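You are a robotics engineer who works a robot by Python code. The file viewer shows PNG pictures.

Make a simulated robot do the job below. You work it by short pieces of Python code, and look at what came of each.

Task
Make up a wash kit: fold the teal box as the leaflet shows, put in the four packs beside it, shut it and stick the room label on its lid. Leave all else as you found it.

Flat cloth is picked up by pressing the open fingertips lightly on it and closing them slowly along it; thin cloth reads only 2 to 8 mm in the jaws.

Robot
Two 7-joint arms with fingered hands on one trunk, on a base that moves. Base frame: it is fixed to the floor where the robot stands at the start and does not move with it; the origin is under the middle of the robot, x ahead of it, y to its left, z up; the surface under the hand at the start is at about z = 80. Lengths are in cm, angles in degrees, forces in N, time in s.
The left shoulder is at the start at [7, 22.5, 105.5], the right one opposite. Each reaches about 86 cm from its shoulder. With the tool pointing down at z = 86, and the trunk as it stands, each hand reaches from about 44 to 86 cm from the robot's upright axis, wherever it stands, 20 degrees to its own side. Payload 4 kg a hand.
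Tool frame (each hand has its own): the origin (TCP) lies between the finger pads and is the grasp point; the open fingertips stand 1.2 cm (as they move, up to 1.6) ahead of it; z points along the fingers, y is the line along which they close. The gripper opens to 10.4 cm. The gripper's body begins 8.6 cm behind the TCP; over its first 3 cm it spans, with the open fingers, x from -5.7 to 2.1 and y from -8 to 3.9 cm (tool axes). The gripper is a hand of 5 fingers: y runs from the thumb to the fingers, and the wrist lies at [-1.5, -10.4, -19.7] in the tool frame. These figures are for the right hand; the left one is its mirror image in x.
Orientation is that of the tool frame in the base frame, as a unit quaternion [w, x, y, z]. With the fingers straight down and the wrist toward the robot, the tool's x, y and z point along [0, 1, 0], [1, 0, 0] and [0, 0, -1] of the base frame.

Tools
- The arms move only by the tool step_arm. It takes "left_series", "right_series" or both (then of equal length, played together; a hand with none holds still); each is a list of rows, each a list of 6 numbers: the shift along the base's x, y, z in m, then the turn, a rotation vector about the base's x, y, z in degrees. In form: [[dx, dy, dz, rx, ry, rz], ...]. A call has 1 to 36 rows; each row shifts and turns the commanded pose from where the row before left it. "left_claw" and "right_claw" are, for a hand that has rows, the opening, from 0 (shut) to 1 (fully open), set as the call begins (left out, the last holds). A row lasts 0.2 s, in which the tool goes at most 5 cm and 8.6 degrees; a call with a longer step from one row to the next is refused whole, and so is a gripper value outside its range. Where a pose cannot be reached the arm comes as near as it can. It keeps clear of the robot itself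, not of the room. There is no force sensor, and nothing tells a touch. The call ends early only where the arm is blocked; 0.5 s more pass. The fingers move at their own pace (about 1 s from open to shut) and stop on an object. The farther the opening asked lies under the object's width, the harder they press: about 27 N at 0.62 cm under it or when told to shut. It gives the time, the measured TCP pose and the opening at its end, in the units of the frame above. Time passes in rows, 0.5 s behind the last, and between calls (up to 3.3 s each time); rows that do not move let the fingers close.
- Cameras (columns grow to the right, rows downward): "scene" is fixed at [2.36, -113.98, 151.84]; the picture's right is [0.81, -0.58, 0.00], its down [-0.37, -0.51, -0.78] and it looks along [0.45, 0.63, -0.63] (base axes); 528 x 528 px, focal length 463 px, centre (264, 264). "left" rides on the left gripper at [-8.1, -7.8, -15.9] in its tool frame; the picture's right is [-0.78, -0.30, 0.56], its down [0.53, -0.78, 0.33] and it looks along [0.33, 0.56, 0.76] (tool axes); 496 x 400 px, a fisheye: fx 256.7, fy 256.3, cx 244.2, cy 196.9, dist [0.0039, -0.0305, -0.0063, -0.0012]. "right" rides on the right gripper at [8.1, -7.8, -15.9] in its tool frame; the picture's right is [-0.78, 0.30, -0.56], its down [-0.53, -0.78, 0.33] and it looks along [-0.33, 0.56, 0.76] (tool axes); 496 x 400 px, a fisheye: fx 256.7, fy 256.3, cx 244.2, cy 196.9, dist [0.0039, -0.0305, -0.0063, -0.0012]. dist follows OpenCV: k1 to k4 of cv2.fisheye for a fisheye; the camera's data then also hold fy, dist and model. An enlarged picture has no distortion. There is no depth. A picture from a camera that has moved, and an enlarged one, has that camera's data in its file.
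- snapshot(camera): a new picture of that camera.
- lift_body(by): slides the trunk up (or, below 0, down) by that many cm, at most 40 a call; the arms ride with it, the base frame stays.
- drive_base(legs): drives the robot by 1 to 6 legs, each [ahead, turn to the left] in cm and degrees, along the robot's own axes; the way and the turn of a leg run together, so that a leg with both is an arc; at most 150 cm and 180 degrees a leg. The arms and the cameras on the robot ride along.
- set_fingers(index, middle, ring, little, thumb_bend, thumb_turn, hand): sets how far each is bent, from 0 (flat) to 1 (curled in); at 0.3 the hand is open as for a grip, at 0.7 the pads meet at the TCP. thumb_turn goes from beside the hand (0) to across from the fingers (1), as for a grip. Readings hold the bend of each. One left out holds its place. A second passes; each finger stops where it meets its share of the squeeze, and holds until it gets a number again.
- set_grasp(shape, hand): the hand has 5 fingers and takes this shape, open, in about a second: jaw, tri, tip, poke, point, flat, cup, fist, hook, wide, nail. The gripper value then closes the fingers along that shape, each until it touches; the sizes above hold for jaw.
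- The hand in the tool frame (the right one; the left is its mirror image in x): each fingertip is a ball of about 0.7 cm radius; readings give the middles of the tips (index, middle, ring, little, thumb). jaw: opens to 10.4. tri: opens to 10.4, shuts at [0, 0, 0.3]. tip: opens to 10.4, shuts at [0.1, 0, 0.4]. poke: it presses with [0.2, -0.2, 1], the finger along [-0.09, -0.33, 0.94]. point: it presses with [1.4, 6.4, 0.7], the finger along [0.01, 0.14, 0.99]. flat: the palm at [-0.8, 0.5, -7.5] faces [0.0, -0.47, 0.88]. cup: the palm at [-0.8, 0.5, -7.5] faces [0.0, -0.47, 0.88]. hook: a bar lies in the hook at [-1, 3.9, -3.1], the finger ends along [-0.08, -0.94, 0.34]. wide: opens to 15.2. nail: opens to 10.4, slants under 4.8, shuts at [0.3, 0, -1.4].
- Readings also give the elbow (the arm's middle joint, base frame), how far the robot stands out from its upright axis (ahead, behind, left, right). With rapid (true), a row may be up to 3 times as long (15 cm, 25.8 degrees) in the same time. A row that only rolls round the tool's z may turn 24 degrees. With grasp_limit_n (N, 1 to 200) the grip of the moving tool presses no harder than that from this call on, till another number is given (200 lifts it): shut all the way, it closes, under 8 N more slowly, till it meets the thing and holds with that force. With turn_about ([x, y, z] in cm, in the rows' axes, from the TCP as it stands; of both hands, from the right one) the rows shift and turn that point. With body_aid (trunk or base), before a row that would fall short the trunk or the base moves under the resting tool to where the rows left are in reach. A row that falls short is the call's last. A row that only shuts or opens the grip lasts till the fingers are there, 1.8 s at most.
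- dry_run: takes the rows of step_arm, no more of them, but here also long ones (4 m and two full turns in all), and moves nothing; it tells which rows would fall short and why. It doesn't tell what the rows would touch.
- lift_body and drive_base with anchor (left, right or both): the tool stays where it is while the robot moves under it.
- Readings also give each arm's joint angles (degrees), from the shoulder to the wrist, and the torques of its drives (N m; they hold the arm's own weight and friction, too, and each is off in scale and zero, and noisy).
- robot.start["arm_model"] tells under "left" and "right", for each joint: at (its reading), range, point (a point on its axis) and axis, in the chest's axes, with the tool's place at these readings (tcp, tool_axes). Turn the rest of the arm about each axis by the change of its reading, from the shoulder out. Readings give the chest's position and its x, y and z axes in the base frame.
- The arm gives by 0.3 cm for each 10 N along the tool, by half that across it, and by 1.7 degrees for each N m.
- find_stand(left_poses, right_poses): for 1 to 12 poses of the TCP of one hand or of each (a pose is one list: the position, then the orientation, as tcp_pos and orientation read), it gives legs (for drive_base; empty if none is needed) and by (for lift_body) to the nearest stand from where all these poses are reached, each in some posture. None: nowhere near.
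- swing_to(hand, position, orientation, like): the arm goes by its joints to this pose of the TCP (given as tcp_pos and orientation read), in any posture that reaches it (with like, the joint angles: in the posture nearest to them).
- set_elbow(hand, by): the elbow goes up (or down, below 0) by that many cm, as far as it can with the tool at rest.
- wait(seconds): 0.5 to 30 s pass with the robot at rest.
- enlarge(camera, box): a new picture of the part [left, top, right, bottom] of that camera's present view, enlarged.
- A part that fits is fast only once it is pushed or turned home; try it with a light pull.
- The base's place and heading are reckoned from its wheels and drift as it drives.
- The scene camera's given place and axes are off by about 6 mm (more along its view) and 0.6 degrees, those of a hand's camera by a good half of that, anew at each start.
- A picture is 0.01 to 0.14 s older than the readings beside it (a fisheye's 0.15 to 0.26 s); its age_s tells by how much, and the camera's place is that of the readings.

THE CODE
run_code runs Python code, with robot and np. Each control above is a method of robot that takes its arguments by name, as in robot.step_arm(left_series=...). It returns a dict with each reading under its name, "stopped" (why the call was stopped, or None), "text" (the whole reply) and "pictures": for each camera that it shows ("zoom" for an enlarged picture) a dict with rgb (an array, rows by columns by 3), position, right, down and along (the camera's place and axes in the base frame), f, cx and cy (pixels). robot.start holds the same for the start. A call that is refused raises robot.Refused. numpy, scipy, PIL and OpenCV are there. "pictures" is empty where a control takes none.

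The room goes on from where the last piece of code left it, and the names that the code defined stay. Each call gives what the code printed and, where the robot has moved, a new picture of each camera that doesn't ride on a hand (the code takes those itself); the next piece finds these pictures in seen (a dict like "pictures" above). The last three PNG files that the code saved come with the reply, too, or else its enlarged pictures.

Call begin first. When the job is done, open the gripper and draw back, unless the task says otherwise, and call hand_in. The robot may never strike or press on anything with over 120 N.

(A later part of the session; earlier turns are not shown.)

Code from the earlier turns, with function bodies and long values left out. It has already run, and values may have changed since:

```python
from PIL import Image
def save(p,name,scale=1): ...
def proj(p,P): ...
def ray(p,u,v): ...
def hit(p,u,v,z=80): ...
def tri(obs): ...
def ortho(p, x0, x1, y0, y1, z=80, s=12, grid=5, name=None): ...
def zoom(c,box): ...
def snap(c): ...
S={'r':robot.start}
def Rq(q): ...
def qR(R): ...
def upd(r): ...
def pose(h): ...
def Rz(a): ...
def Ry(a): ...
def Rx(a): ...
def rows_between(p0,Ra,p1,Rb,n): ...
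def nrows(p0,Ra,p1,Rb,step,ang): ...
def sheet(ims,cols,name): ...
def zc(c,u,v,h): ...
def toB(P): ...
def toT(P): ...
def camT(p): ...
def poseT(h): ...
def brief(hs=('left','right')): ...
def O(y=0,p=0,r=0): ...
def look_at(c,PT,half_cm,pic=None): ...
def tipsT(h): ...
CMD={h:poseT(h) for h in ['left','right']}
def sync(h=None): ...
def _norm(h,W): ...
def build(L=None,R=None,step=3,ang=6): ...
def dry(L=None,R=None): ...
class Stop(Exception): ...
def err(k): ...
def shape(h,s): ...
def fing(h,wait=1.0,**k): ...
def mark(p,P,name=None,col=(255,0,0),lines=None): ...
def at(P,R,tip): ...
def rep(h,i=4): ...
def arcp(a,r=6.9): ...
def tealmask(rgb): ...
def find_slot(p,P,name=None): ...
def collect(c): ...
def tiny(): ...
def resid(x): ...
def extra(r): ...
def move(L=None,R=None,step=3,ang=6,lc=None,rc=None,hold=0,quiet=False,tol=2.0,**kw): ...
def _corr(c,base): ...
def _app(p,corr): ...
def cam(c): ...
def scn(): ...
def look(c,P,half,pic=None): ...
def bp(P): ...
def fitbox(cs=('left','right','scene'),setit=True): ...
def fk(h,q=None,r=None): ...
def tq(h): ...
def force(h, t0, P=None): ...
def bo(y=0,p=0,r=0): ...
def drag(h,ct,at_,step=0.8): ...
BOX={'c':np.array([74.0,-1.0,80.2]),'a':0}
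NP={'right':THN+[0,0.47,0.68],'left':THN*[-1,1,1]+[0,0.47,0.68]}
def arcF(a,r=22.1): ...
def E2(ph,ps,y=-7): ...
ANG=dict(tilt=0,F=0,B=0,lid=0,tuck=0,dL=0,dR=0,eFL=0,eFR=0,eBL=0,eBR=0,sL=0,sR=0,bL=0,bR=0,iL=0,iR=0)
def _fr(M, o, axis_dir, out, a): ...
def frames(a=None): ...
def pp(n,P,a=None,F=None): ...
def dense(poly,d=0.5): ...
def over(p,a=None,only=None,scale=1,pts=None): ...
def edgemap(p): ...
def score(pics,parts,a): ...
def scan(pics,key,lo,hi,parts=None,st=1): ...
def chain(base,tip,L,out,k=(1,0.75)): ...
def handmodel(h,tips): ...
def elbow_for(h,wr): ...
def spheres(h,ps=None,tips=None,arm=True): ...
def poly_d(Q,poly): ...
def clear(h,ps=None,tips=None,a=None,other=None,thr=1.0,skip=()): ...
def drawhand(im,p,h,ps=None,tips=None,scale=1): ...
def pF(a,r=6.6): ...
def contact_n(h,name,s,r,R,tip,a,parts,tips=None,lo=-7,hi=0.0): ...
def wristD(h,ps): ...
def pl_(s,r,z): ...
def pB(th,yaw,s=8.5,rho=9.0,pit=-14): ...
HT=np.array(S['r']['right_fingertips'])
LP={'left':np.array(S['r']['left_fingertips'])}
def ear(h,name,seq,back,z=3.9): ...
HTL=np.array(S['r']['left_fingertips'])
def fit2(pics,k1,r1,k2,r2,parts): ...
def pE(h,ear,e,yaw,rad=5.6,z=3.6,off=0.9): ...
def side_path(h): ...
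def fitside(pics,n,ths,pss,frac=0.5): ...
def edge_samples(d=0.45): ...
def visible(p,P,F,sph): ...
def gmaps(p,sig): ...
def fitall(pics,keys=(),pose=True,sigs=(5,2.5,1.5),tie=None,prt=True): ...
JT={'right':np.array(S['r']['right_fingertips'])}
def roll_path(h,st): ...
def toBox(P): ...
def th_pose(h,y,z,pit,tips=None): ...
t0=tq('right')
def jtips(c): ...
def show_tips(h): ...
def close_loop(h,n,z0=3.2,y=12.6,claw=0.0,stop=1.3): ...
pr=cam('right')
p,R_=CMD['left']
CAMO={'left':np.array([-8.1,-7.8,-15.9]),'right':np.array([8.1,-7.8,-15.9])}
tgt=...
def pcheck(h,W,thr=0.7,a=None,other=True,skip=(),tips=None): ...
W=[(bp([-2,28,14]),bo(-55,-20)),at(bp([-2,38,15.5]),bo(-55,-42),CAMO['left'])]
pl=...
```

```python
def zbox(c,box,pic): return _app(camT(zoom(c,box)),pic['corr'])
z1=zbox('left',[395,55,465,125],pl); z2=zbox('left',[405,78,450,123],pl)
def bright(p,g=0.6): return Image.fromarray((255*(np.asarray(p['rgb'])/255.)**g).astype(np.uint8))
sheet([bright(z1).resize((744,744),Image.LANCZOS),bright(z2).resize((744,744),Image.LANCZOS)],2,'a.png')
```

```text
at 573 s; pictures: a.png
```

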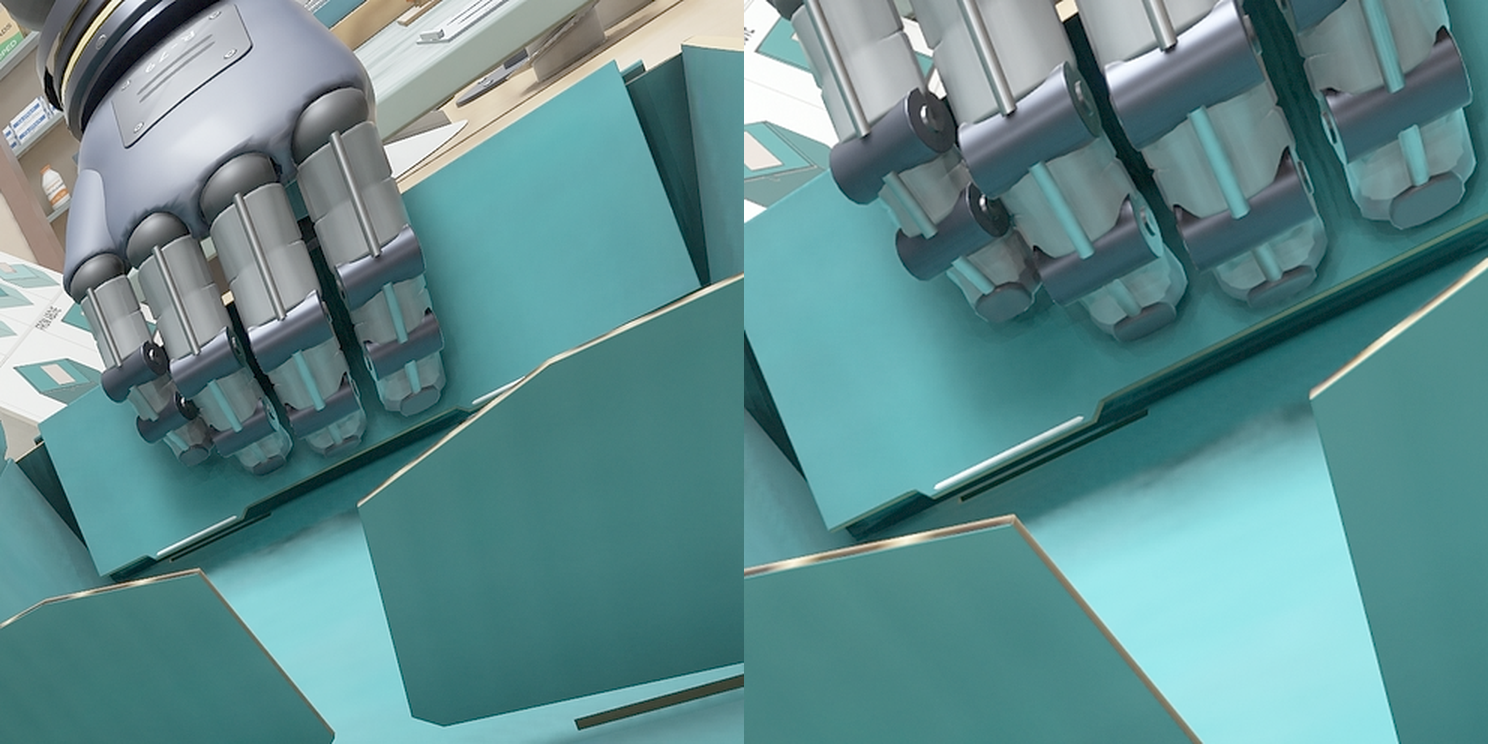

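```python
LT=np.array(S['r']['left_fingertips'])
move(L=[(bp([-2,28,14]),bo(-55,-20)),at(bp([-4.6,2,12]),bo(-80,5),LT[0])],hold=2,quiet=True)
pl=cam('left'); pics=[pl,look('left',bp([0,-9,4]),9,pl),look('left',bp([0,3,4]),14,pl),cam('right')]
fitall(pics,['F','B','sR','bR','iR']); show_tips('right')
Rp=bo(-85,5)
W=[at(bp([-4.6,-3,6]),Rp,LT[0]),at(bp([-4.6,-5.5,2.8]),Rp,LT[0])]
pcheck('left',W,thr=1.0); print(clear('left',at(bp([-4.6,-10.2,2.3]),Rp,LT[0]),a={'sR':90,'bR':90,'iR':90},other=spheres('right')))
sheet([over(p) for p in pics[:2]],2,'a.png')
```

```text
box [ 7.395e+01 -5.000e-02] 0.17 {'F': np.float64(82.7), 'B': np.float64(82.0), 'sR': np.float64(83.5), 'bR': np.float64(82.6), 'iR': np.float64(61.3)}
3.37 [[-1.8, -8.2, 3.2], [-0.1, -8.2, 3.0], [-1.1, -12.9, 3.4]]
check 9 [(0.8, 'ix3/iR', 8), (2.4, 'ix3/other-ix3', 8), (2.7, 'ix3/other-ix2', 7)]
ix3/iR:0.1 ix3/eFR:0.7 ix3/sR:0.8 ix1/other-ix2:1.1
at 576 s; pictures: scene, a.png
```

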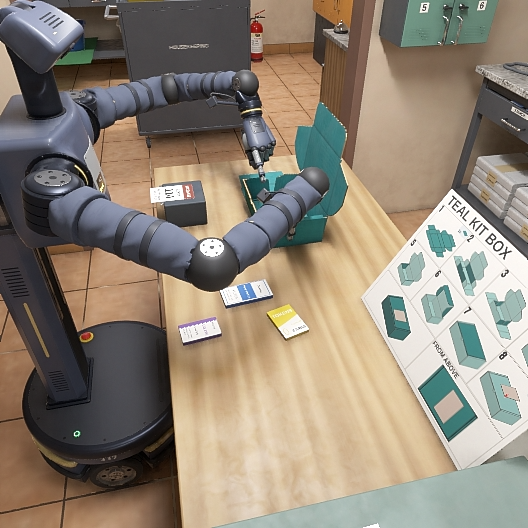

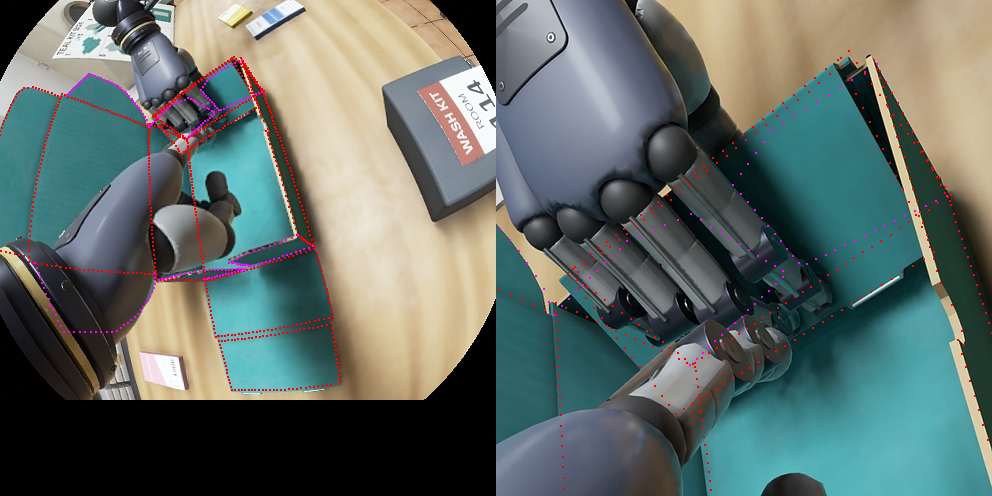

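```python
move(L=W,step=1.5,hold=1,quiet=True); t0l=tq('left'); t0=tq('right')
for y in [-6.3,-6.9,-7.5,-8.1]:
    move(L=at(bp([-4.6,y,2.8]),Rp,LT[0]),step=0.3,hold=1,quiet=True); F=force('left',t0l,tipsT('left')[0])
    print(y,np.round(toBox(tipsT('left')[0]),1),F,'R',force('right',t0),end=' '); show_tips('right')
    if np.linalg.norm(F)>12: break
pl=cam('left'); pr=cam('right')
sheet([look('left',bp([-2,-9,5]),7,pl),look('right',bp([-4,-9,6]),10,pr)],2,'a.png')
```

```text
-6.3 [-4.7 -6.2  2.6] [-0.  -1.5 -1.3] R [-0.1 -0.1 -0.1] 3.36 [[-1.8, -8.2, 3.2], [-0.1, -8.2, 3.0], [-1.1, -12.9, 3.4]]
-6.9 [-4.6 -6.8  2.6] [ 0.3 -1.7 -1.7] R [-0. -0. -0.] 3.36 [[-1.8, -8.2, 3.2], [-0.1, -8.2, 3.0], [-1.1, -12.9, 3.4]]
-7.5 [-4.6 -7.4  2.7] [-0.1 -0.2 -0.4] R [-0.2  0.1  0.2] 3.36 [[-1.8, -8.2, 3.2], [-0.1, -8.2, 3.0], [-1.1, -12.9, 3.4]]
-8.1 [-4.4 -7.7  2.5] [ 0.8 -5.8 -2. ] R [-1.   2.5  1. ] 3.27 [[-1.8, -8.4, 3.1], [0.0, -8.3, 3.0], [-1.0, -13.0, 3.3]]
at 582 s; pictures: scene, a.png
```

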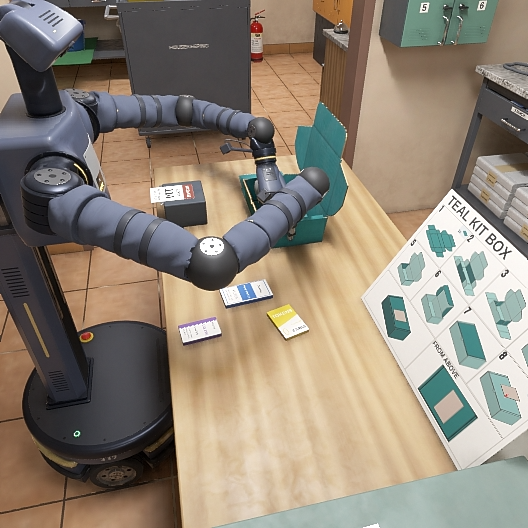

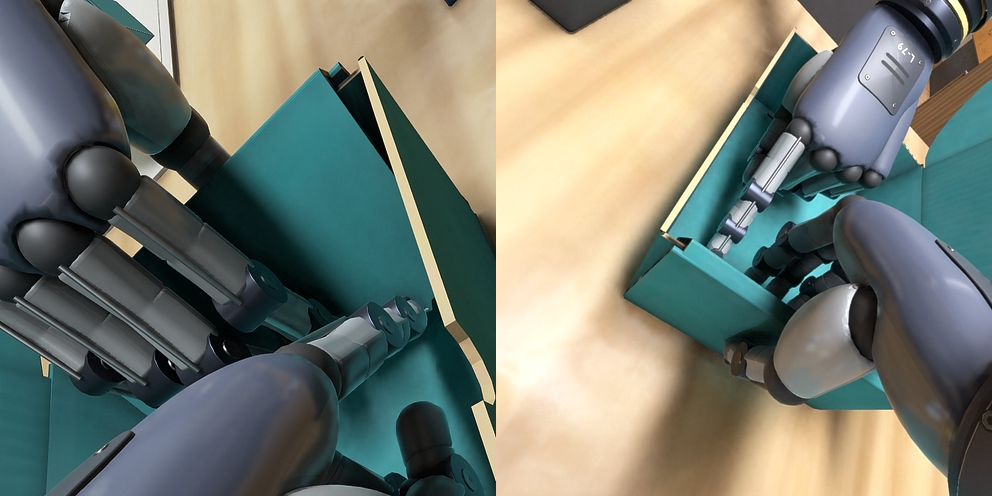

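```python
for y in [-8.5,-8.9,-9.3]:
    p,R_=CMD['right']
    move(L=at(bp([-4.6,y,2.6]),Rp,LT[0]),R=(p+[0,0.08,0],None),step=0.3,hold=2,quiet=True); F=force('left',t0l,tipsT('left')[0])
    print(y,np.round(toBox(tipsT('left')[0]),1),F,'R',force('right',t0),end=' '); show_tips('right')
    if np.linalg.norm(F)>14: break
pl=cam('left'); pr=cam('right')
sheet([look('left',bp([-2,-9,5]),7,pl),look('right',bp([-4,-9,6]),10,pr)],2,'a.png')
```

```text
-8.5 [-4.4 -7.8  2.4] [ -0.3 -10.5  -4.6] R [-1.9  5.8  2.6] 3.19 [[-1.7, -8.5, 2.9], [0.0, -8.4, 3.0], [-1.0, -13.1, 3.3]]
-8.9 [-4.5 -8.   2.6] [  0.4 -12.4  -5.4] R [-2.1  7.9  3.7] 3.1 [[-1.7, -8.8, 3.0], [0.2, -8.6, 2.9], [-1.0, -13.2, 3.3]]
-9.3 [-4.2 -8.3  2.3] [  1.  -13.5  -7.3] R [-2.3  9.7  4.4] 3.02 [[-1.8, -8.8, 3.0], [-0.0, -8.7, 3.0], [-1.1, -13.3, 3.3]]
at 586 s; pictures: scene, a.png
```

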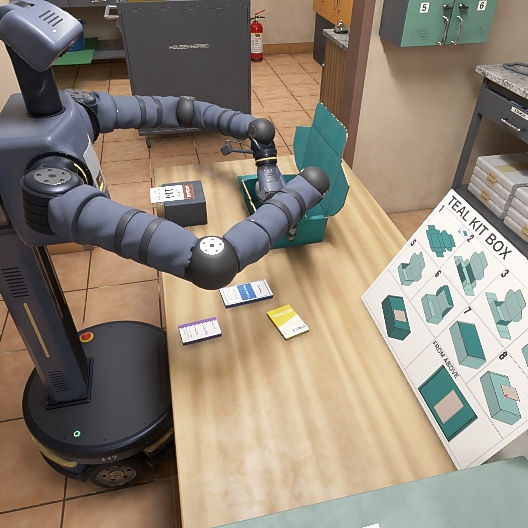

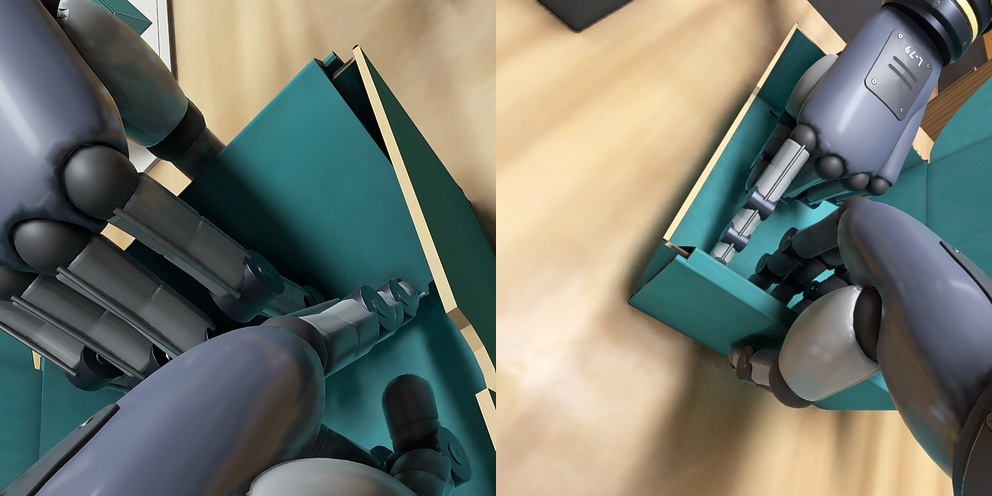

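```python
p,R_=CMD['right']
move(L=at(bp([-4.6,-6.0,3.0]),Rp,LT[0]),R=(p+[0,-0.2,0],None),step=0.6,hold=2,quiet=True); show_tips('right')
pl=cam('left'); pr=cam('right')
def zpt(c,P,h,pic):
    u,v=proj(pic,P)[0]; W_,H_=(528,528) if c=='scene' else (496,400); u=min(max(u,h),W_-h); v=min(max(v,h),H_-h)
    return zbox(c,[round(u-h),round(v-h),round(u+h),round(v+h)],pic)
ims=[zpt('right',bp([-7.8,-12,7.5]),32,pr),zpt('left',bp([-7.6,-11.7,7.5]),16,pl)]
move(L=[at(bp([-4.6,2,12]),bo(-80,5),LT[0]),at(bp([2,2,14]),bo(-85,-15),LT[0])],hold=2,quiet=True)
pl=cam('left'); ims+=[zpt('left',bp([7.6,-11.7,7.5]),16,pl),zpt('left',bp([-7.6,-11.7,7.5]),14,pl)]
sheet([bright(i,0.7) for i in ims],2,'a.png')
```

```text
2.95 [[-1.6, -8.5, 3.0], [0.2, -8.5, 2.9], [-1.1, -12.9, 3.2]]
at 591 s; pictures: scene, a.png
```

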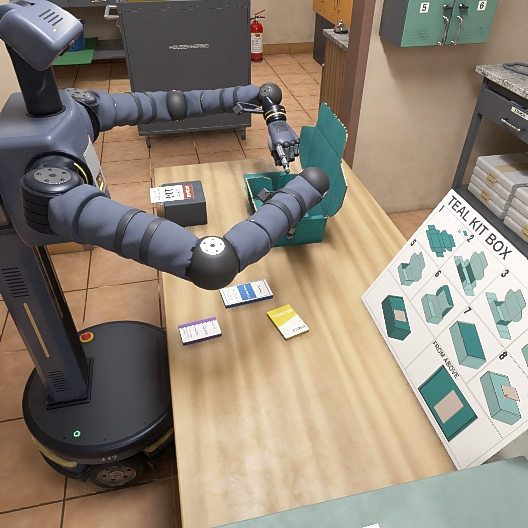

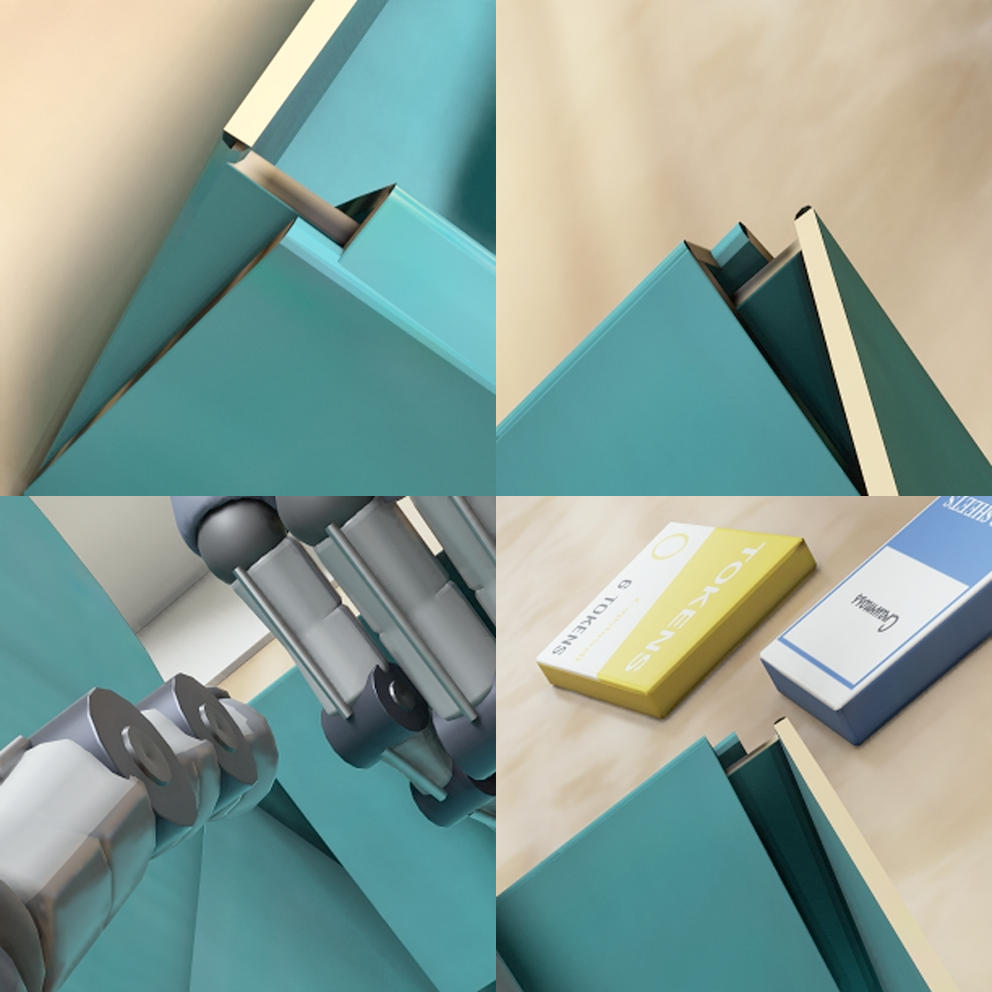

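```python
ims=[]
for w in [at(bp([3,6,17]),bo(-85,-15),LT[0]),at(bp([4,8,11]),bo(-90,-25),LT[0])]:
    if pcheck('left',[w],thr=0.8)>0.7:
        move(L=w,hold=2,quiet=True); pl=cam('left'); ims+=[zpt('left',bp([7.4,-11.2,6]),22,pl),zpt('left',bp([0,-9,3]),70,pl)]
sheet([bright(i,0.6) for i in ims],2,'a.png'); show_tips('right')
```

```text
check 4 [(0.0, 'lit2/dL', 3), (0.1, 'lit3/dL', 3), (0.2, 'lit1/dL', 3), (0.3, 'palm/dL', 2)]
check 5 [(-1.4, 'palm/dL', 2), (-1.0, 'lit1/dL', 2), (-0.9, 'lit2/dL', 2), (-0.7, 'ring1/dL', 4), (-0.4, 'lit3/dL', 1), (-0.3, 'ring2/dL', 3), (0.5, 'mid1/dL', 4), (0.7, 'ring3/dL', 2)]
Traceback (most recent call last):
  File "code93", line 6, in <module>
    sheet([bright(i,0.6) for i in ims],2,'a.png'); show_tips('right')
    ~~~~~^^^^^^^^^^^^^^^^^^^^^^^^^^^^^^^^^^^^^^^^
  File "code6", line 4, in sheet
    w=max(i.width for i in ims); h=max(i.height for i in ims); rws=(len(ims)+cols-1)//cols
ValueError: max() iterable argument is empty
at 591 s; pictures: none, as the robot has not moved
```

```python
ims=[]
for w in [at(bp([-1,2,18]),bo(-85,-15),LT[0]),at(bp([-1,5,11]),bo(-90,-25),LT[0])]:
    if pcheck('left',[w],thr=0.8)>0.5:
        move(L=w,hold=2,quiet=True); pl=cam('left'); ims+=[zpt('left',bp([7.4,-11.2,6]),22,pl),zpt('left',bp([0,-9,3]),70,pl)]
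sheet([bright(i,0.6) for i in ims],2,'a.png'); show_tips('right')
```

```text
check 4 []
check 6 [(0.7, 'ring1/eBL', 5), (0.7, 'th2/eFL', 5), (0.8, 'ring2/eBL', 5)]
2.89 [[-1.6, -8.5, 3.0], [0.2, -8.5, 2.9], [-1.1, -12.8, 3.3]]
at 593 s; pictures: scene, a.png
```

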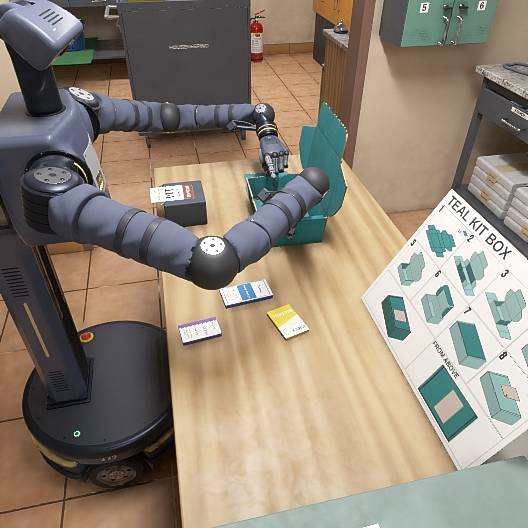

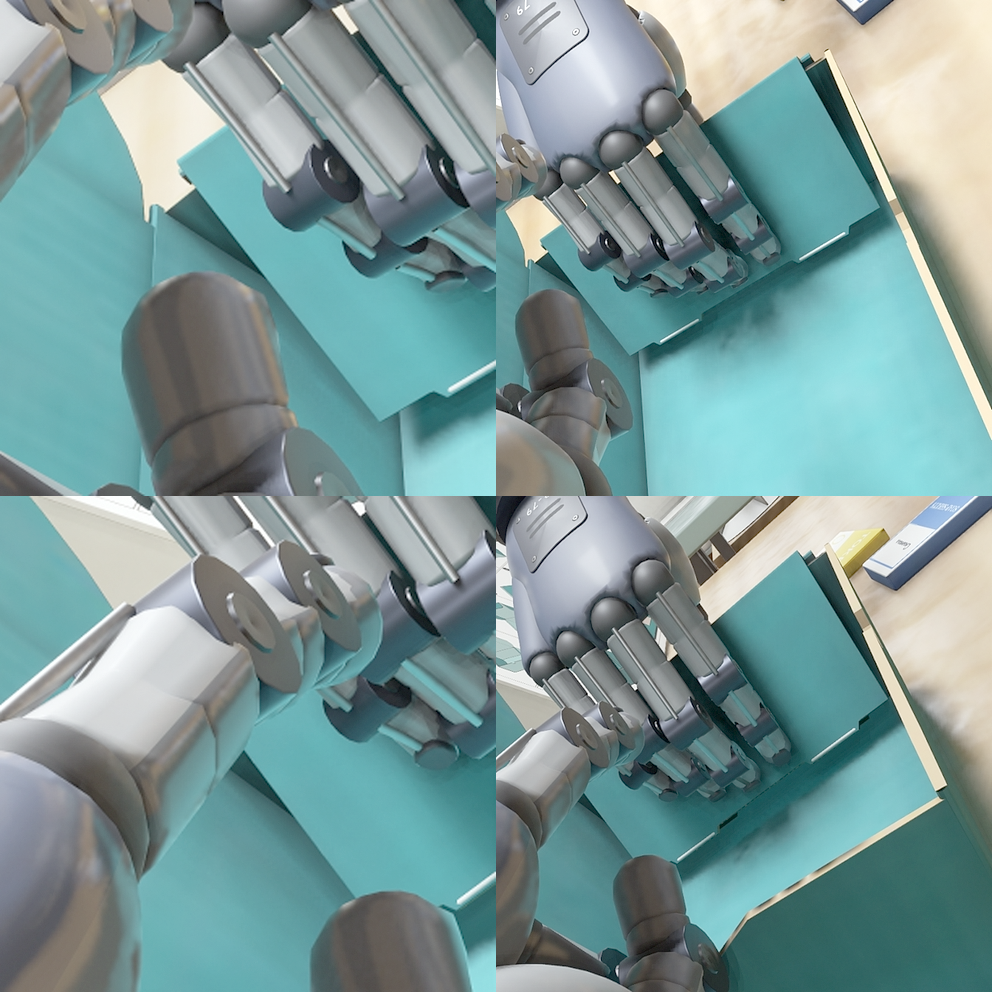

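```python
move(L=at(bp([-3,8,13]),bo(-90,-25),LT[0]),quiet=True)
print(np.round(toBox(tipsT('right')[4]),2))
ims=[]
move(R=th_pose('right',12.8,3.4,-4,jtips(0.45)),rc=0.45,step=0.4,ang=3,hold=3,quiet=True); show_tips('right')
pl=cam('left'); ims.append(zpt('left',bp([0,-9,4]),62,pl))
move(R=[th_pose('right',12.8,3.8,-11),th_pose('right',12.8,4.6,-18),th_pose('right',12.8,5.6,-24)],rc=0.55,step=0.8,ang=3,hold=2,quiet=True); show_tips('right')
pl=cam('left'); ims.append(zpt('left',bp([0,-9,4]),62,pl))
sheet([bright(i,0.6) for i in ims],2,'a.png')
```

```text
[ -1.15 -12.81   3.32]
4.66 [[-1.5, -6.8, 3.6], [0.1, -6.7, 3.6], [-1.0, -13.0, 3.3]]
5.76 [[-1.7, -6.3, 8.4], [0.0, -6.3, 8.4], [-1.0, -13.1, 5.5]]
at 598 s; pictures: scene, a.png
```

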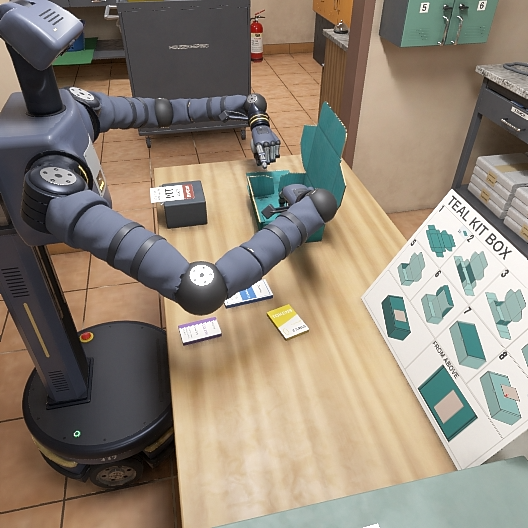

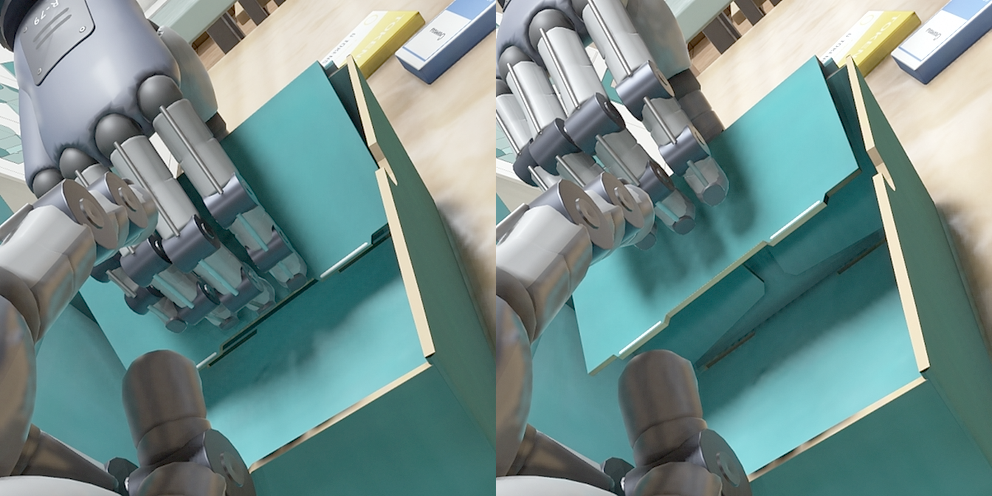

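```python
z1=zpt('left',bp([0,-11,2]),30,pl); pr=cam('right')
ANG.update(sR=88,bR=50,iR=42)
pics=[pl,z1,zpt('left',bp([0,-9,4]),62,pl),zpt('left',bp([0,3,4]),120,pl),pr,look('right',bp([-4,-9,6]),10,pr),look('scene',bp([2,0,10]),20)]
fitall(pics,['F','B','sR','bR','iR','eFR','eBR'])
def brp(p,g=0.55): q=dict(p); q['rgb']=np.array(bright(p,g)); return q
sheet([over(brp(z1),only=[],scale=1.5),over(brp(z1),only=['eFR','eBR','floor','iR'],scale=1.5)],2,'a.png')
```

```text
box [74.68  0.31] -3.69 {'F': np.float64(84.9), 'B': np.float64(81.5), 'sR': np.float64(82.5), 'bR': np.float64(44.6), 'iR': np.float64(39.4), 'eFR': np.float64(85.2), 'eBR': np.float64(89.4)}
at 598 s; pictures: a.png
```

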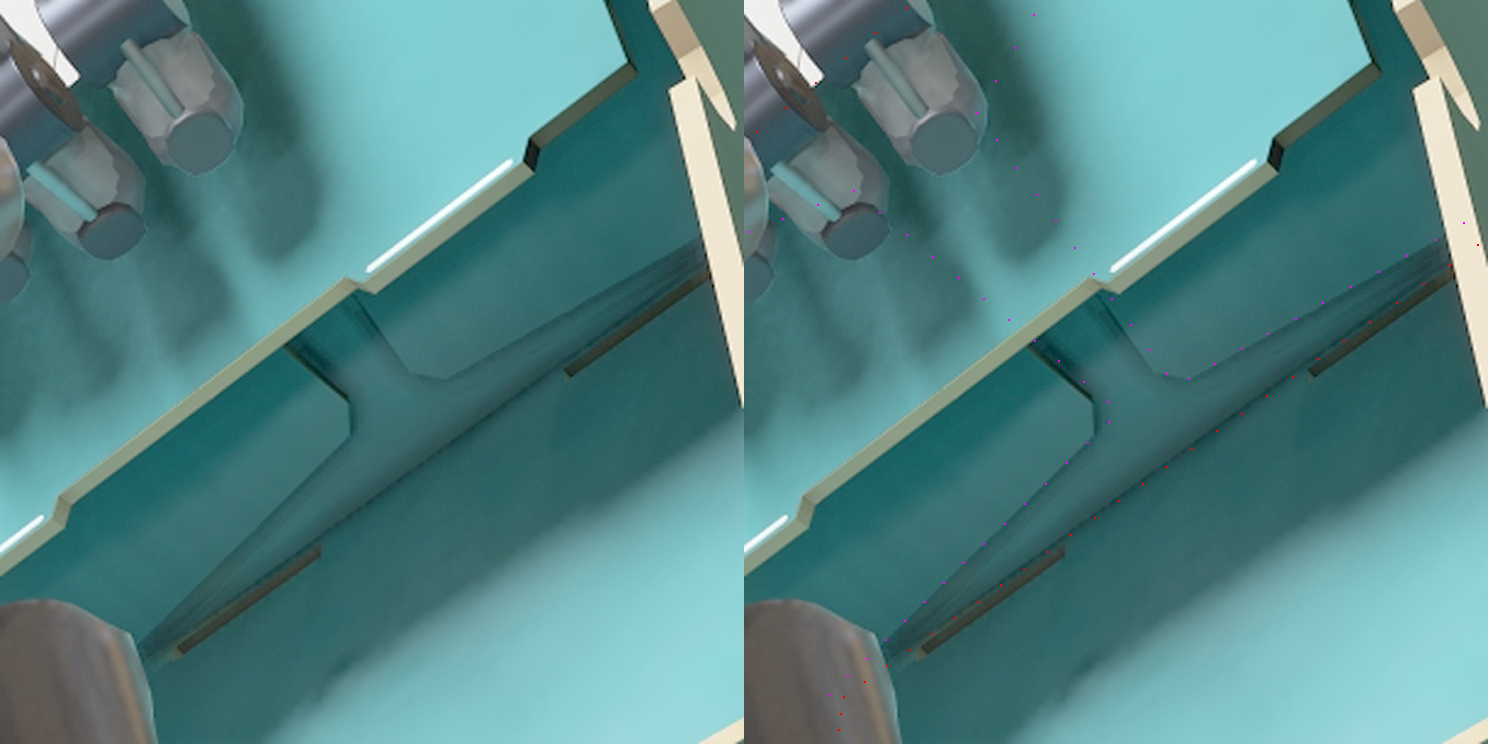

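```python
show_tips('right')
def pI(h,n,x,r,g,pit=5,off=0.88,tip=None,th=90):
    # fingertip of the hand across from side n on that side's inner panel, g degrees below level
    ps=180+g-th; a={'s'+n:th,'b'+n:min(ps/2,90),'i'+n:ps-min(ps/2,90)}; sg=-1 if h=='left' else 1
    return at(pp('i'+n,[x,r,-off],a),bo(sg*87,pit),LT[0]*([1,1,1] if h=='left' else [-1,1,1])),a
w1,_=pI('left','R',-5.3,5.3,-14); w0=(w1[0]+[0,1,3],w1[1])
pcheck('left',[w0,w1],thr=1.0)
def thumb_back(h,x,y,z,pit,tp):
    sg=1 if h=='right' else -1
    return at(bp([x,-sg*y,z]),bo(90*sg,pit),tp)
JO=np.array([[0.55,5.88,0.3],[-1.12,5.88,0.4],[-2.8,5.9,0.03],[-4.3,5.7,-1.9],[0,-6.0,0.2]])
wb=thumb_back('right',-2.5,12.7,6.2,-42,JO[4]); dry(R=wb)
for g in [-5,20,45,70,90]:
    w,a=pI('left','R',-2.5,5.6,g); print(g,clear('left',w,a=a,other=spheres('right',wb,JO),thr=0.8),'|',clear('right',wb,JO,a=a,thr=0.6))
tiny()
```

```text
5.76 [[-2.0, -6.8, 8.4], [-0.2, -6.7, 8.4], [-0.9, -13.5, 5.5]]
check 11 [(-0.0, 'ix3/iR', 10), (1.7, 'ix3/other-ix2', 10), (2.6, 'ix3/other-ix1', 7)]
every row is in reach
-5 ix1/other-ix3:-0.2 ix3/iR:0.1 | th3/eFR:-0.3 th3/sR:-0.1 th3/bR:0.5
20 ix3/iR:0.1 ix1/other-mid3:1.8 | th3/eFR:-0.3 th3/sR:-0.1 th3/bR:0.5
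45 ix3/iR:0.0 palm/other-mid3:2.3 | th3/eFR:-0.3 th3/sR:-0.1 th3/bR:0.5
70 ix3/iR:-0.0 palm/other-mid3:2.5 | th3/eFR:-0.3 th3/sR:-0.1 th3/bR:0.5
90 ix3/iR:-0.0 ix3/sR:0.6 palm/other-mid3:2.1 | th3/eFR:-0.3 th3/sR:-0.1 th3/bR:0.5 th3/iR:0.6
at 598 s; pictures: scene, t.png
```

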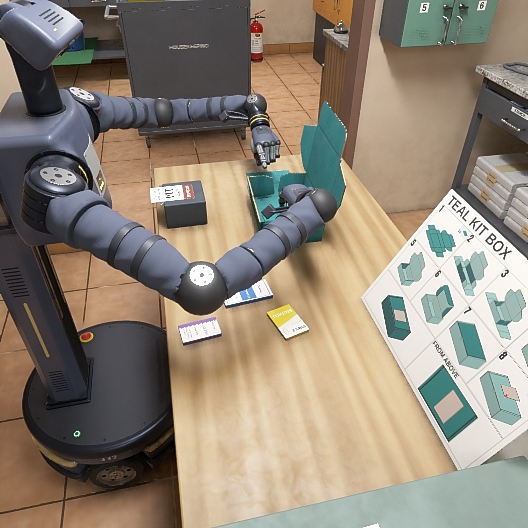

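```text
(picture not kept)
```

```python
move(L=[w0,w1],step=1.2,quiet=True); t0l=tq('left')
w,a=pI('left','R',-5.0,5.4,8); move(L=w,step=0.8,quiet=True)
wb=thumb_back('right',-4.6,12.75,6.2,-45,JT['right'][4]); print(clear('right',wb,a=a,other=spheres('left')))
move(R=[thumb_back('right',-1.5,13.1,5.9,-38,JT['right'][4]),wb],step=0.8,ang=4,hold=1); t0=tq('right')
for g in [25,40,52,62,70]:
    w,a=pI('left','R',-4.7,5.6,g); move(L=w,step=0.7,hold=1,quiet=True); F=force('left',t0l,tipsT('left')[0])
    print(g,np.round(toBox(tipsT('left')[0]),1),np.round(poseT('left')[0]-CMD['left'][0],2),F,'R',force('right',t0),np.round(toBox(tipsT('right')[4]),1))
    if np.linalg.norm(F)>12: break
ANG.update(a)
pl=cam('left'); pr=cam('right')
sheet([look('left',bp([-2,-9,5]),8,pl),look('right',bp([-2,-9,5]),9,pr)],2,'a.png')
```

```text
th3/eFR:0.1 th3/sR:0.1 th3/bR:1.0 ix3/other-ix2:1.5
R [69.43 -9.78 88.76] ypr [ 85.8 -45.2  -0. ] err [-0.06  0.03 -0.23] [ 0.2 -0.  -0.5] j [51, 48, -52, 91, 141, -56, -76] elb [42, -46, 93]
25 [-4.6 -5.9  6.1] [ 0.03 -0.09 -0.23] [ 0.1  0.8 -0.8] R [0.5 0.7 0.2] [ -4.6 -12.9   6. ]
40 [-4.6 -6.9  5.2] [-0.02 -0.07 -0.2 ] [ 0.1 -0.8 -0.5] R [0.3 0.7 0.2] [ -4.6 -12.9   6. ]
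52 [-4.3 -6.2  3.1] [-0.02 -0.07 -0.04] [ 0.  -0.2 -1. ] R [ 0.2  0.7 -0. ] [ -4.6 -12.9   6. ]
62 [-3.8 -7.5  2.7] [ 0.07 -0.14 -0.08] [ 0.1 -0.6 -0.5] R [0.3 0.9 0.2] [ -4.6 -12.9   6. ]
70 [-3.9 -8.1  2.2] [ 0.12 -0.04 -0.21] [-0.3 -0.4 -0.4] R [ 0.6  1.  -0. ] [ -4.6 -12.9   6. ]
at 610 s; pictures: scene, a.png
```

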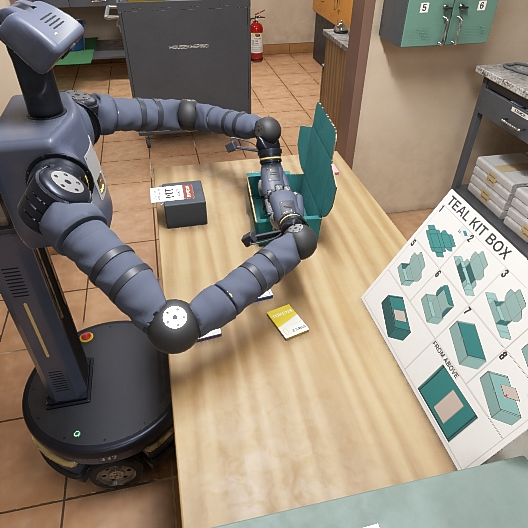

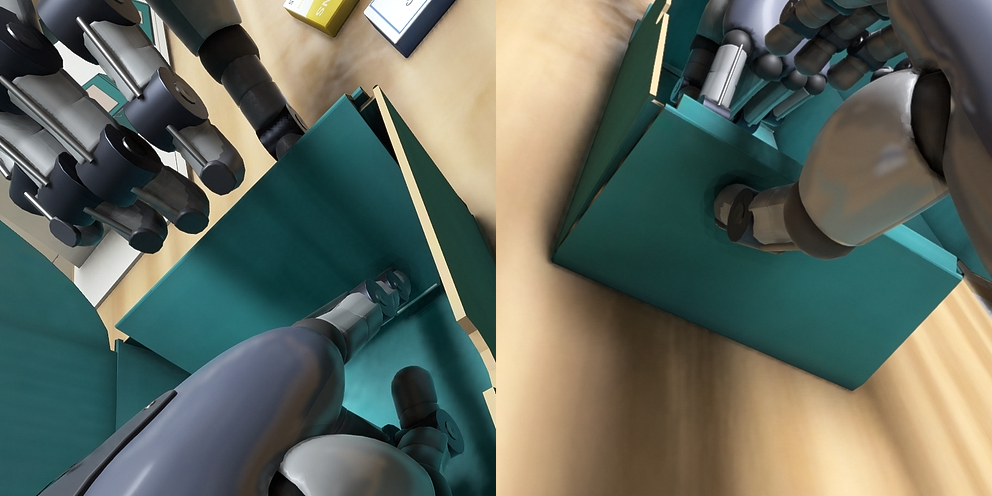

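```python
for g in [78,84,89,93,97]:
    w=at(bp([-4.7,-11.2+0.88+5.6*np.sin(np.radians(90-g)),2.15]),bo(-87,5),LT[0]); move(L=w,step=0.3,hold=1,quiet=True); F=force('left',t0l,tipsT('left')[0])
    print(g,np.round(toBox(tipsT('left')[0]),1),np.round(poseT('left')[0]-CMD['left'][0],2),F,'R',force('right',t0),np.round(toBox(tipsT('right')[4]),1))
    if np.linalg.norm(F)>9: break
ANG.update(sR=90,bR=88,iR=88)
pl=cam('left'); pr=cam('right')
sheet([brp(look('left',bp([-2,-10,4]),8,pl),0.7),look('right',bp([-2,-9,5]),9,pr),brp(zpt('left',bp([-4,-11,0.5]),22,pl),0.6)],2,'a.png')
```

```text
78 [-5.  -9.5  2.4] [-0.14 -0.01 -0.12] [-0.5 -1.   0.4] R [0.5 1.2 0.4] [ -4.6 -12.9   6. ]
84 [ -5.1 -10.2   2.7] [0.02 0.02 0.06] [-1.1 -2.1  0.4] R [0.7 1.5 0.1] [ -4.7 -12.9   6.3]
89 [ -5.5 -10.3   2.1] [-0.05  0.11 -0.14] [-0.9 -1.3 -0.6] R [ 1.3  2.5 -0.3] [ -4.6 -13.    6.2]
93 [ -4.7 -10.9   2.1] [-0.05 -0.   -0.12] [ 0.6 -3.7  0.6] R [-1.   3.2  0.1] [ -4.3 -13.    6.1]
97 [ -5.2 -11.    1.9] [ 0.01  0.15 -0.13] [-2.  -5.4 -0.1] R [2.1 4.9 0.5] [ -4.8 -13.2   6. ]
at 617 s; pictures: scene, a.png
```

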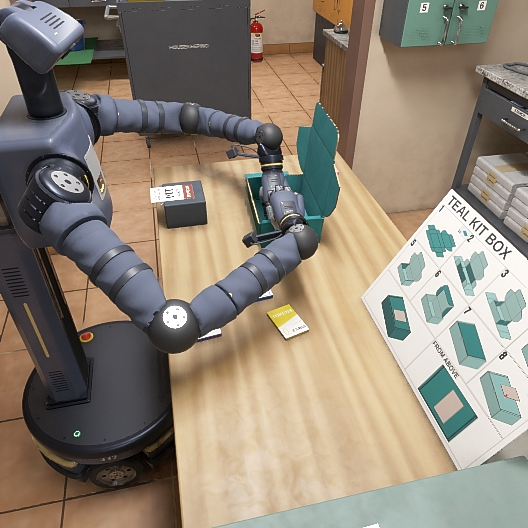

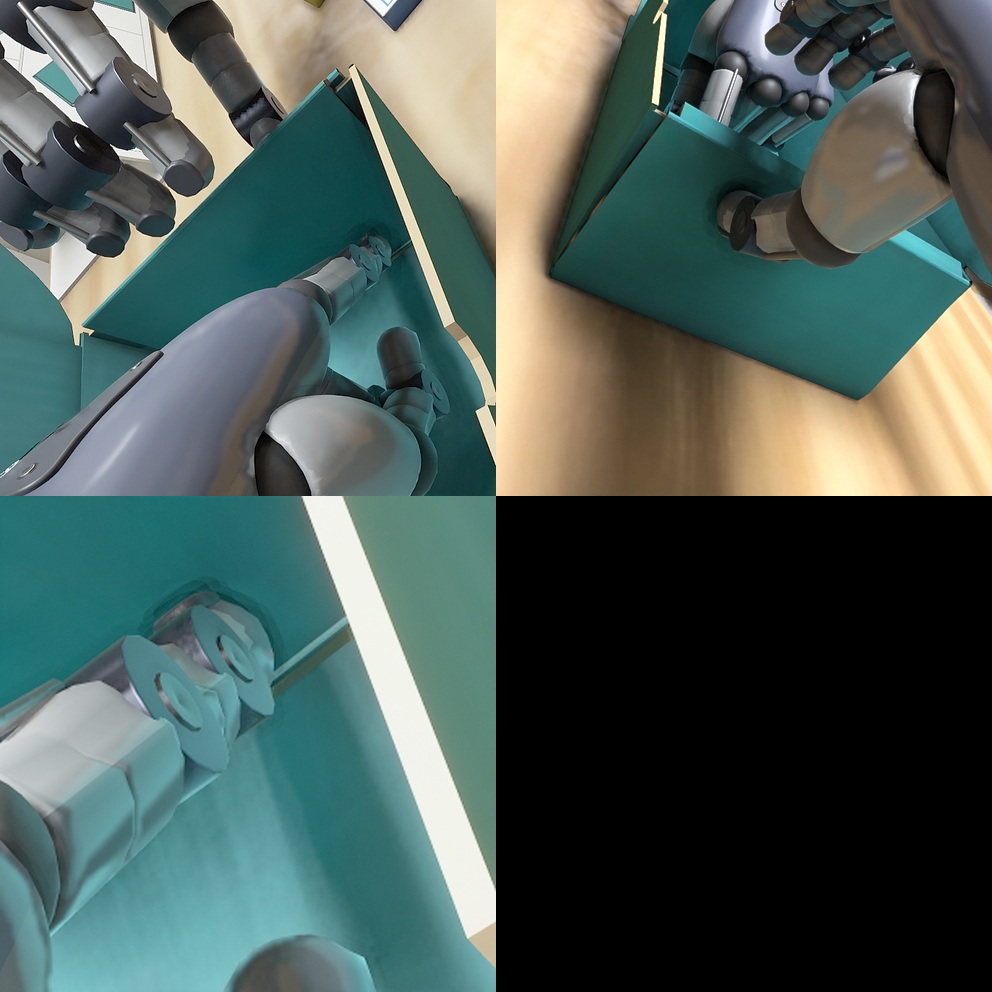

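```python
for y in [-11.4,-11.8]:
    w=at(bp([-4.7,y,2.1]),bo(-87,5),LT[0]); move(L=w,step=0.3,hold=1,quiet=True); F=force('left',t0l,tipsT('left')[0])
    print(y,np.round(toBox(tipsT('left')[0]),1),np.round(poseT('left')[0]-CMD['left'][0],2),F,'R',force('right',t0),np.round(toBox(tipsT('right')[4]),1))
    if np.linalg.norm(F)>11: break
move(L=at(bp([-4.7,-8.5,2.6]),bo(-87,5),LT[0]),step=0.5,hold=2,quiet=True); print('R',force('right',t0))
pl=cam('left'); pr=cam('right')
sheet([brp(look('left',bp([-2,-10,4]),8,pl),0.7),look('right',bp([-2,-9,5]),9,pr),brp(zpt('left',bp([-4,-11,0.5]),22,pl),0.6)],2,'a.png')
```

```text
-11.4 [ -4.4 -11.    2. ] [ 0.    0.2  -0.01] [ 1.5 -8.7 -3. ] R [-1.1  6.4  2.1] [ -4.3 -13.5   5.8]
-11.8 [ -4.7 -11.2   1.8] [ 0.11  0.37 -0.13] [ -1.5 -10.6   0.2] R [1.3 8.2 0.5] [ -4.6 -13.4   6.2]
R [-0.2  0.3  0.1]
at 623 s; pictures: scene, a.png
```

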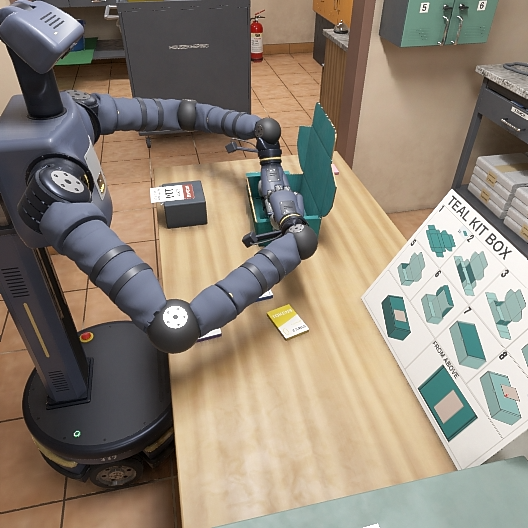

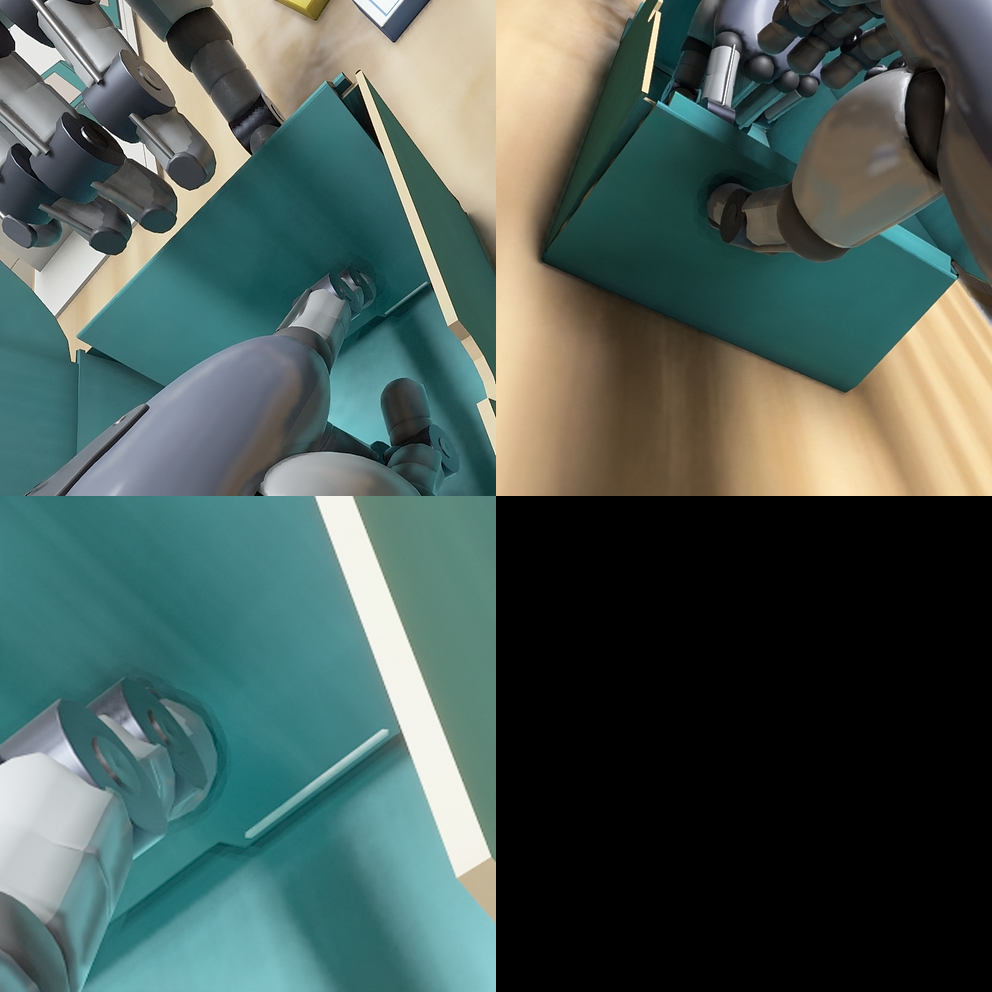

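```python
import inspect
names=['move','dry','pcheck','clear','spheres','wristD','sync','poseT','tipsT','err','brief','upd','O','bo','at','bp','toBox','toB','toT','shape','fing','tq','force','show_tips','cam','scn','look','zpt','zbox','ortho','hit','ray','tri','proj','sheet','save','bright','brp','tiny','frames','pp','over','scan','fitbox','fitall','side_path','roll_path','th_pose','jtips','thumb_back','pI','ear','pE','contact_n']
print(BOX,ANG)
print(LT, JT, HT, HTL, NP, LP)
brief()
```

```text
move (L=None, R=None, step=3, ang=6, lc=None, rc=None, hold=0, quiet=False, tol=2.0, **kw)
dry (L=None, R=None)
pcheck (h, W, thr=0.7, a=None, other=True, skip=(), tips=None)
clear (h, ps=None, tips=None, a=None, other=None, thr=1.0, skip=())
spheres (h, ps=None, tips=None, arm=True)
wristD (h, ps)
sync (h=None)
poseT (h)
tipsT (h)
err (k)
brief (hs=('left', 'right'))
upd (r)
O (y=0, p=0, r=0)
bo (y=0, p=0, r=0)
at (P, R, tip)
bp (P)
toBox (P)
toB (P)
toT (P)
shape (h, s)
fing (h, wait=1.0, **k)
tq (h)
force (h, t0, P=None)
show_tips (h)
cam (c)
scn ()
look (c, P, half, pic=None)
zpt (c, P, h, pic)
zbox (c, box, pic)
ortho (p, x0, x1, y0, y1, z=80, s=12, grid=5, name=None)
hit (p, u, v, z=80)
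ray (p, u, v)
tri (obs)
proj (p, P)
sheet (ims, cols, name)
save (p, name, scale=1)
bright (p, g=0.6)
brp (p, g=0.55)
tiny ()
frames (a=None)
pp (n, P, a=None, F=None)
over (p, a=None, only=None, scale=1, pts=None)
scan (pics, key, lo, hi, parts=None, st=1)
fitbox (cs=('left', 'right', 'scene'), setit=True)
fitall (pics, keys=(), pose=True, sigs=(5, 2.5, 1.5), tie=None, prt=True)
side_path (h)
roll_path (h, st)
th_pose (h, y, z, pit, tips=None)
jtips (c)
thumb_back (h, x, y, z, pit, tp)
ear (h, name, seq, back, z=3.9)
pE (h, ear, e, yaw, rad=5.6, z=3.6, off=0.9)
contact_n (h, name, s, r, R, tip, a, parts, tips=None, lo=-7, hi=0.0)
{'c': array([74.675,  0.31 , 80.2  ]), 'a': np.float64(-3.69)} {'tilt': 0, 'F': np.float64(84.87999999999998), 'B': np.float64(81.48000000000002), 'lid': np.float64(-0.43999999999999995), 'tuck': 0, 'dL': np.float64(16.119999999999994), 'dR': np.float64(-1.32), 'eFL': np.float64(88.56), 'eFR': np.float64(85.15999999999998), 'eBL': np.float64(87.27999999999999), 'eBR': np.float64(89.36), 'sL': 0, 'sR': 90, 'bL': 0, 'bR': 88, 'iL': 0, 'iR': 88}
[[-1.24  9.6  -2.5 ]
 [ 0.99 -0.74 -5.82]
 [ 2.54 -0.91 -6.19]
 [ 3.94 -1.09 -6.72]
 [-1.08  3.78 -3.38]] {'right': array([[ 0.54,  3.61,  0.45],
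       [-1.14,  3.53,  0.4 ],
       [-2.72,  3.67,  0.02],
       [-4.27,  3.83, -1.18],
       [ 0.07, -3.61,  0.33]])} [[ 0.61  3.22  0.42]
 [-1.03  3.29  0.4 ]
 [-2.82  3.32  0.03]
 [-4.28  4.77 -1.41]
 [ 7.1  -7.11 -2.93]] [[-0.63  3.33  0.4 ]
 [ 1.05  3.35  0.42]
 [ 2.78  3.39  0.  ]
 [ 4.6   5.28 -1.76]
 [-7.07 -7.06 -2.87]] {'right': array([ 0.1 , -2.68, -0.74]), 'left': array([-0.1 , -2.68, -0.74])} {'left': array([[-1.22,  9.58, -2.31],
       [ 1.05, -0.7 , -5.88],
       [ 2.58, -0.9 , -6.26],
       [ 4.16, -1.14, -6.76],
       [ 0.  , -6.01,  0.11]]), 'right': array([[ 1.12,  9.69, -2.51],
       [-0.96, -0.66, -5.69],
       [-2.46, -1.  , -6.31],
       [-3.56, -1.02, -6.66],
       [ 0.01, -6.02,  0.19]])}
L pos [70.66  1.93 80.86] ypr [-91.1   5.2   0.3] w 4.98 j [75, 26, -75, 84, 94, -71, -37] elb [53.0, 35.0, 98.0]
R pos [69.38 -9.97 88.81] ypr [ 86.4 -45.1  -0. ] w 5.71 j [52, 48, -52, 91, 141, -56, -75] elb [42.0, -46.0, 92.0]
at 623 s; pictures: none, as the robot has not moved
```

```python
pl=cam('left'); pr=cam('right'); ps=cam('scene')
z1=look('scene',bp([0,-5,4]),16)
save(bright(pl),'l.png',2); save(bright(pr),'r.png',2); save(z1,'s.png')
```

```text
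at 623 s; pictures: l.png, r.png, s.png
```

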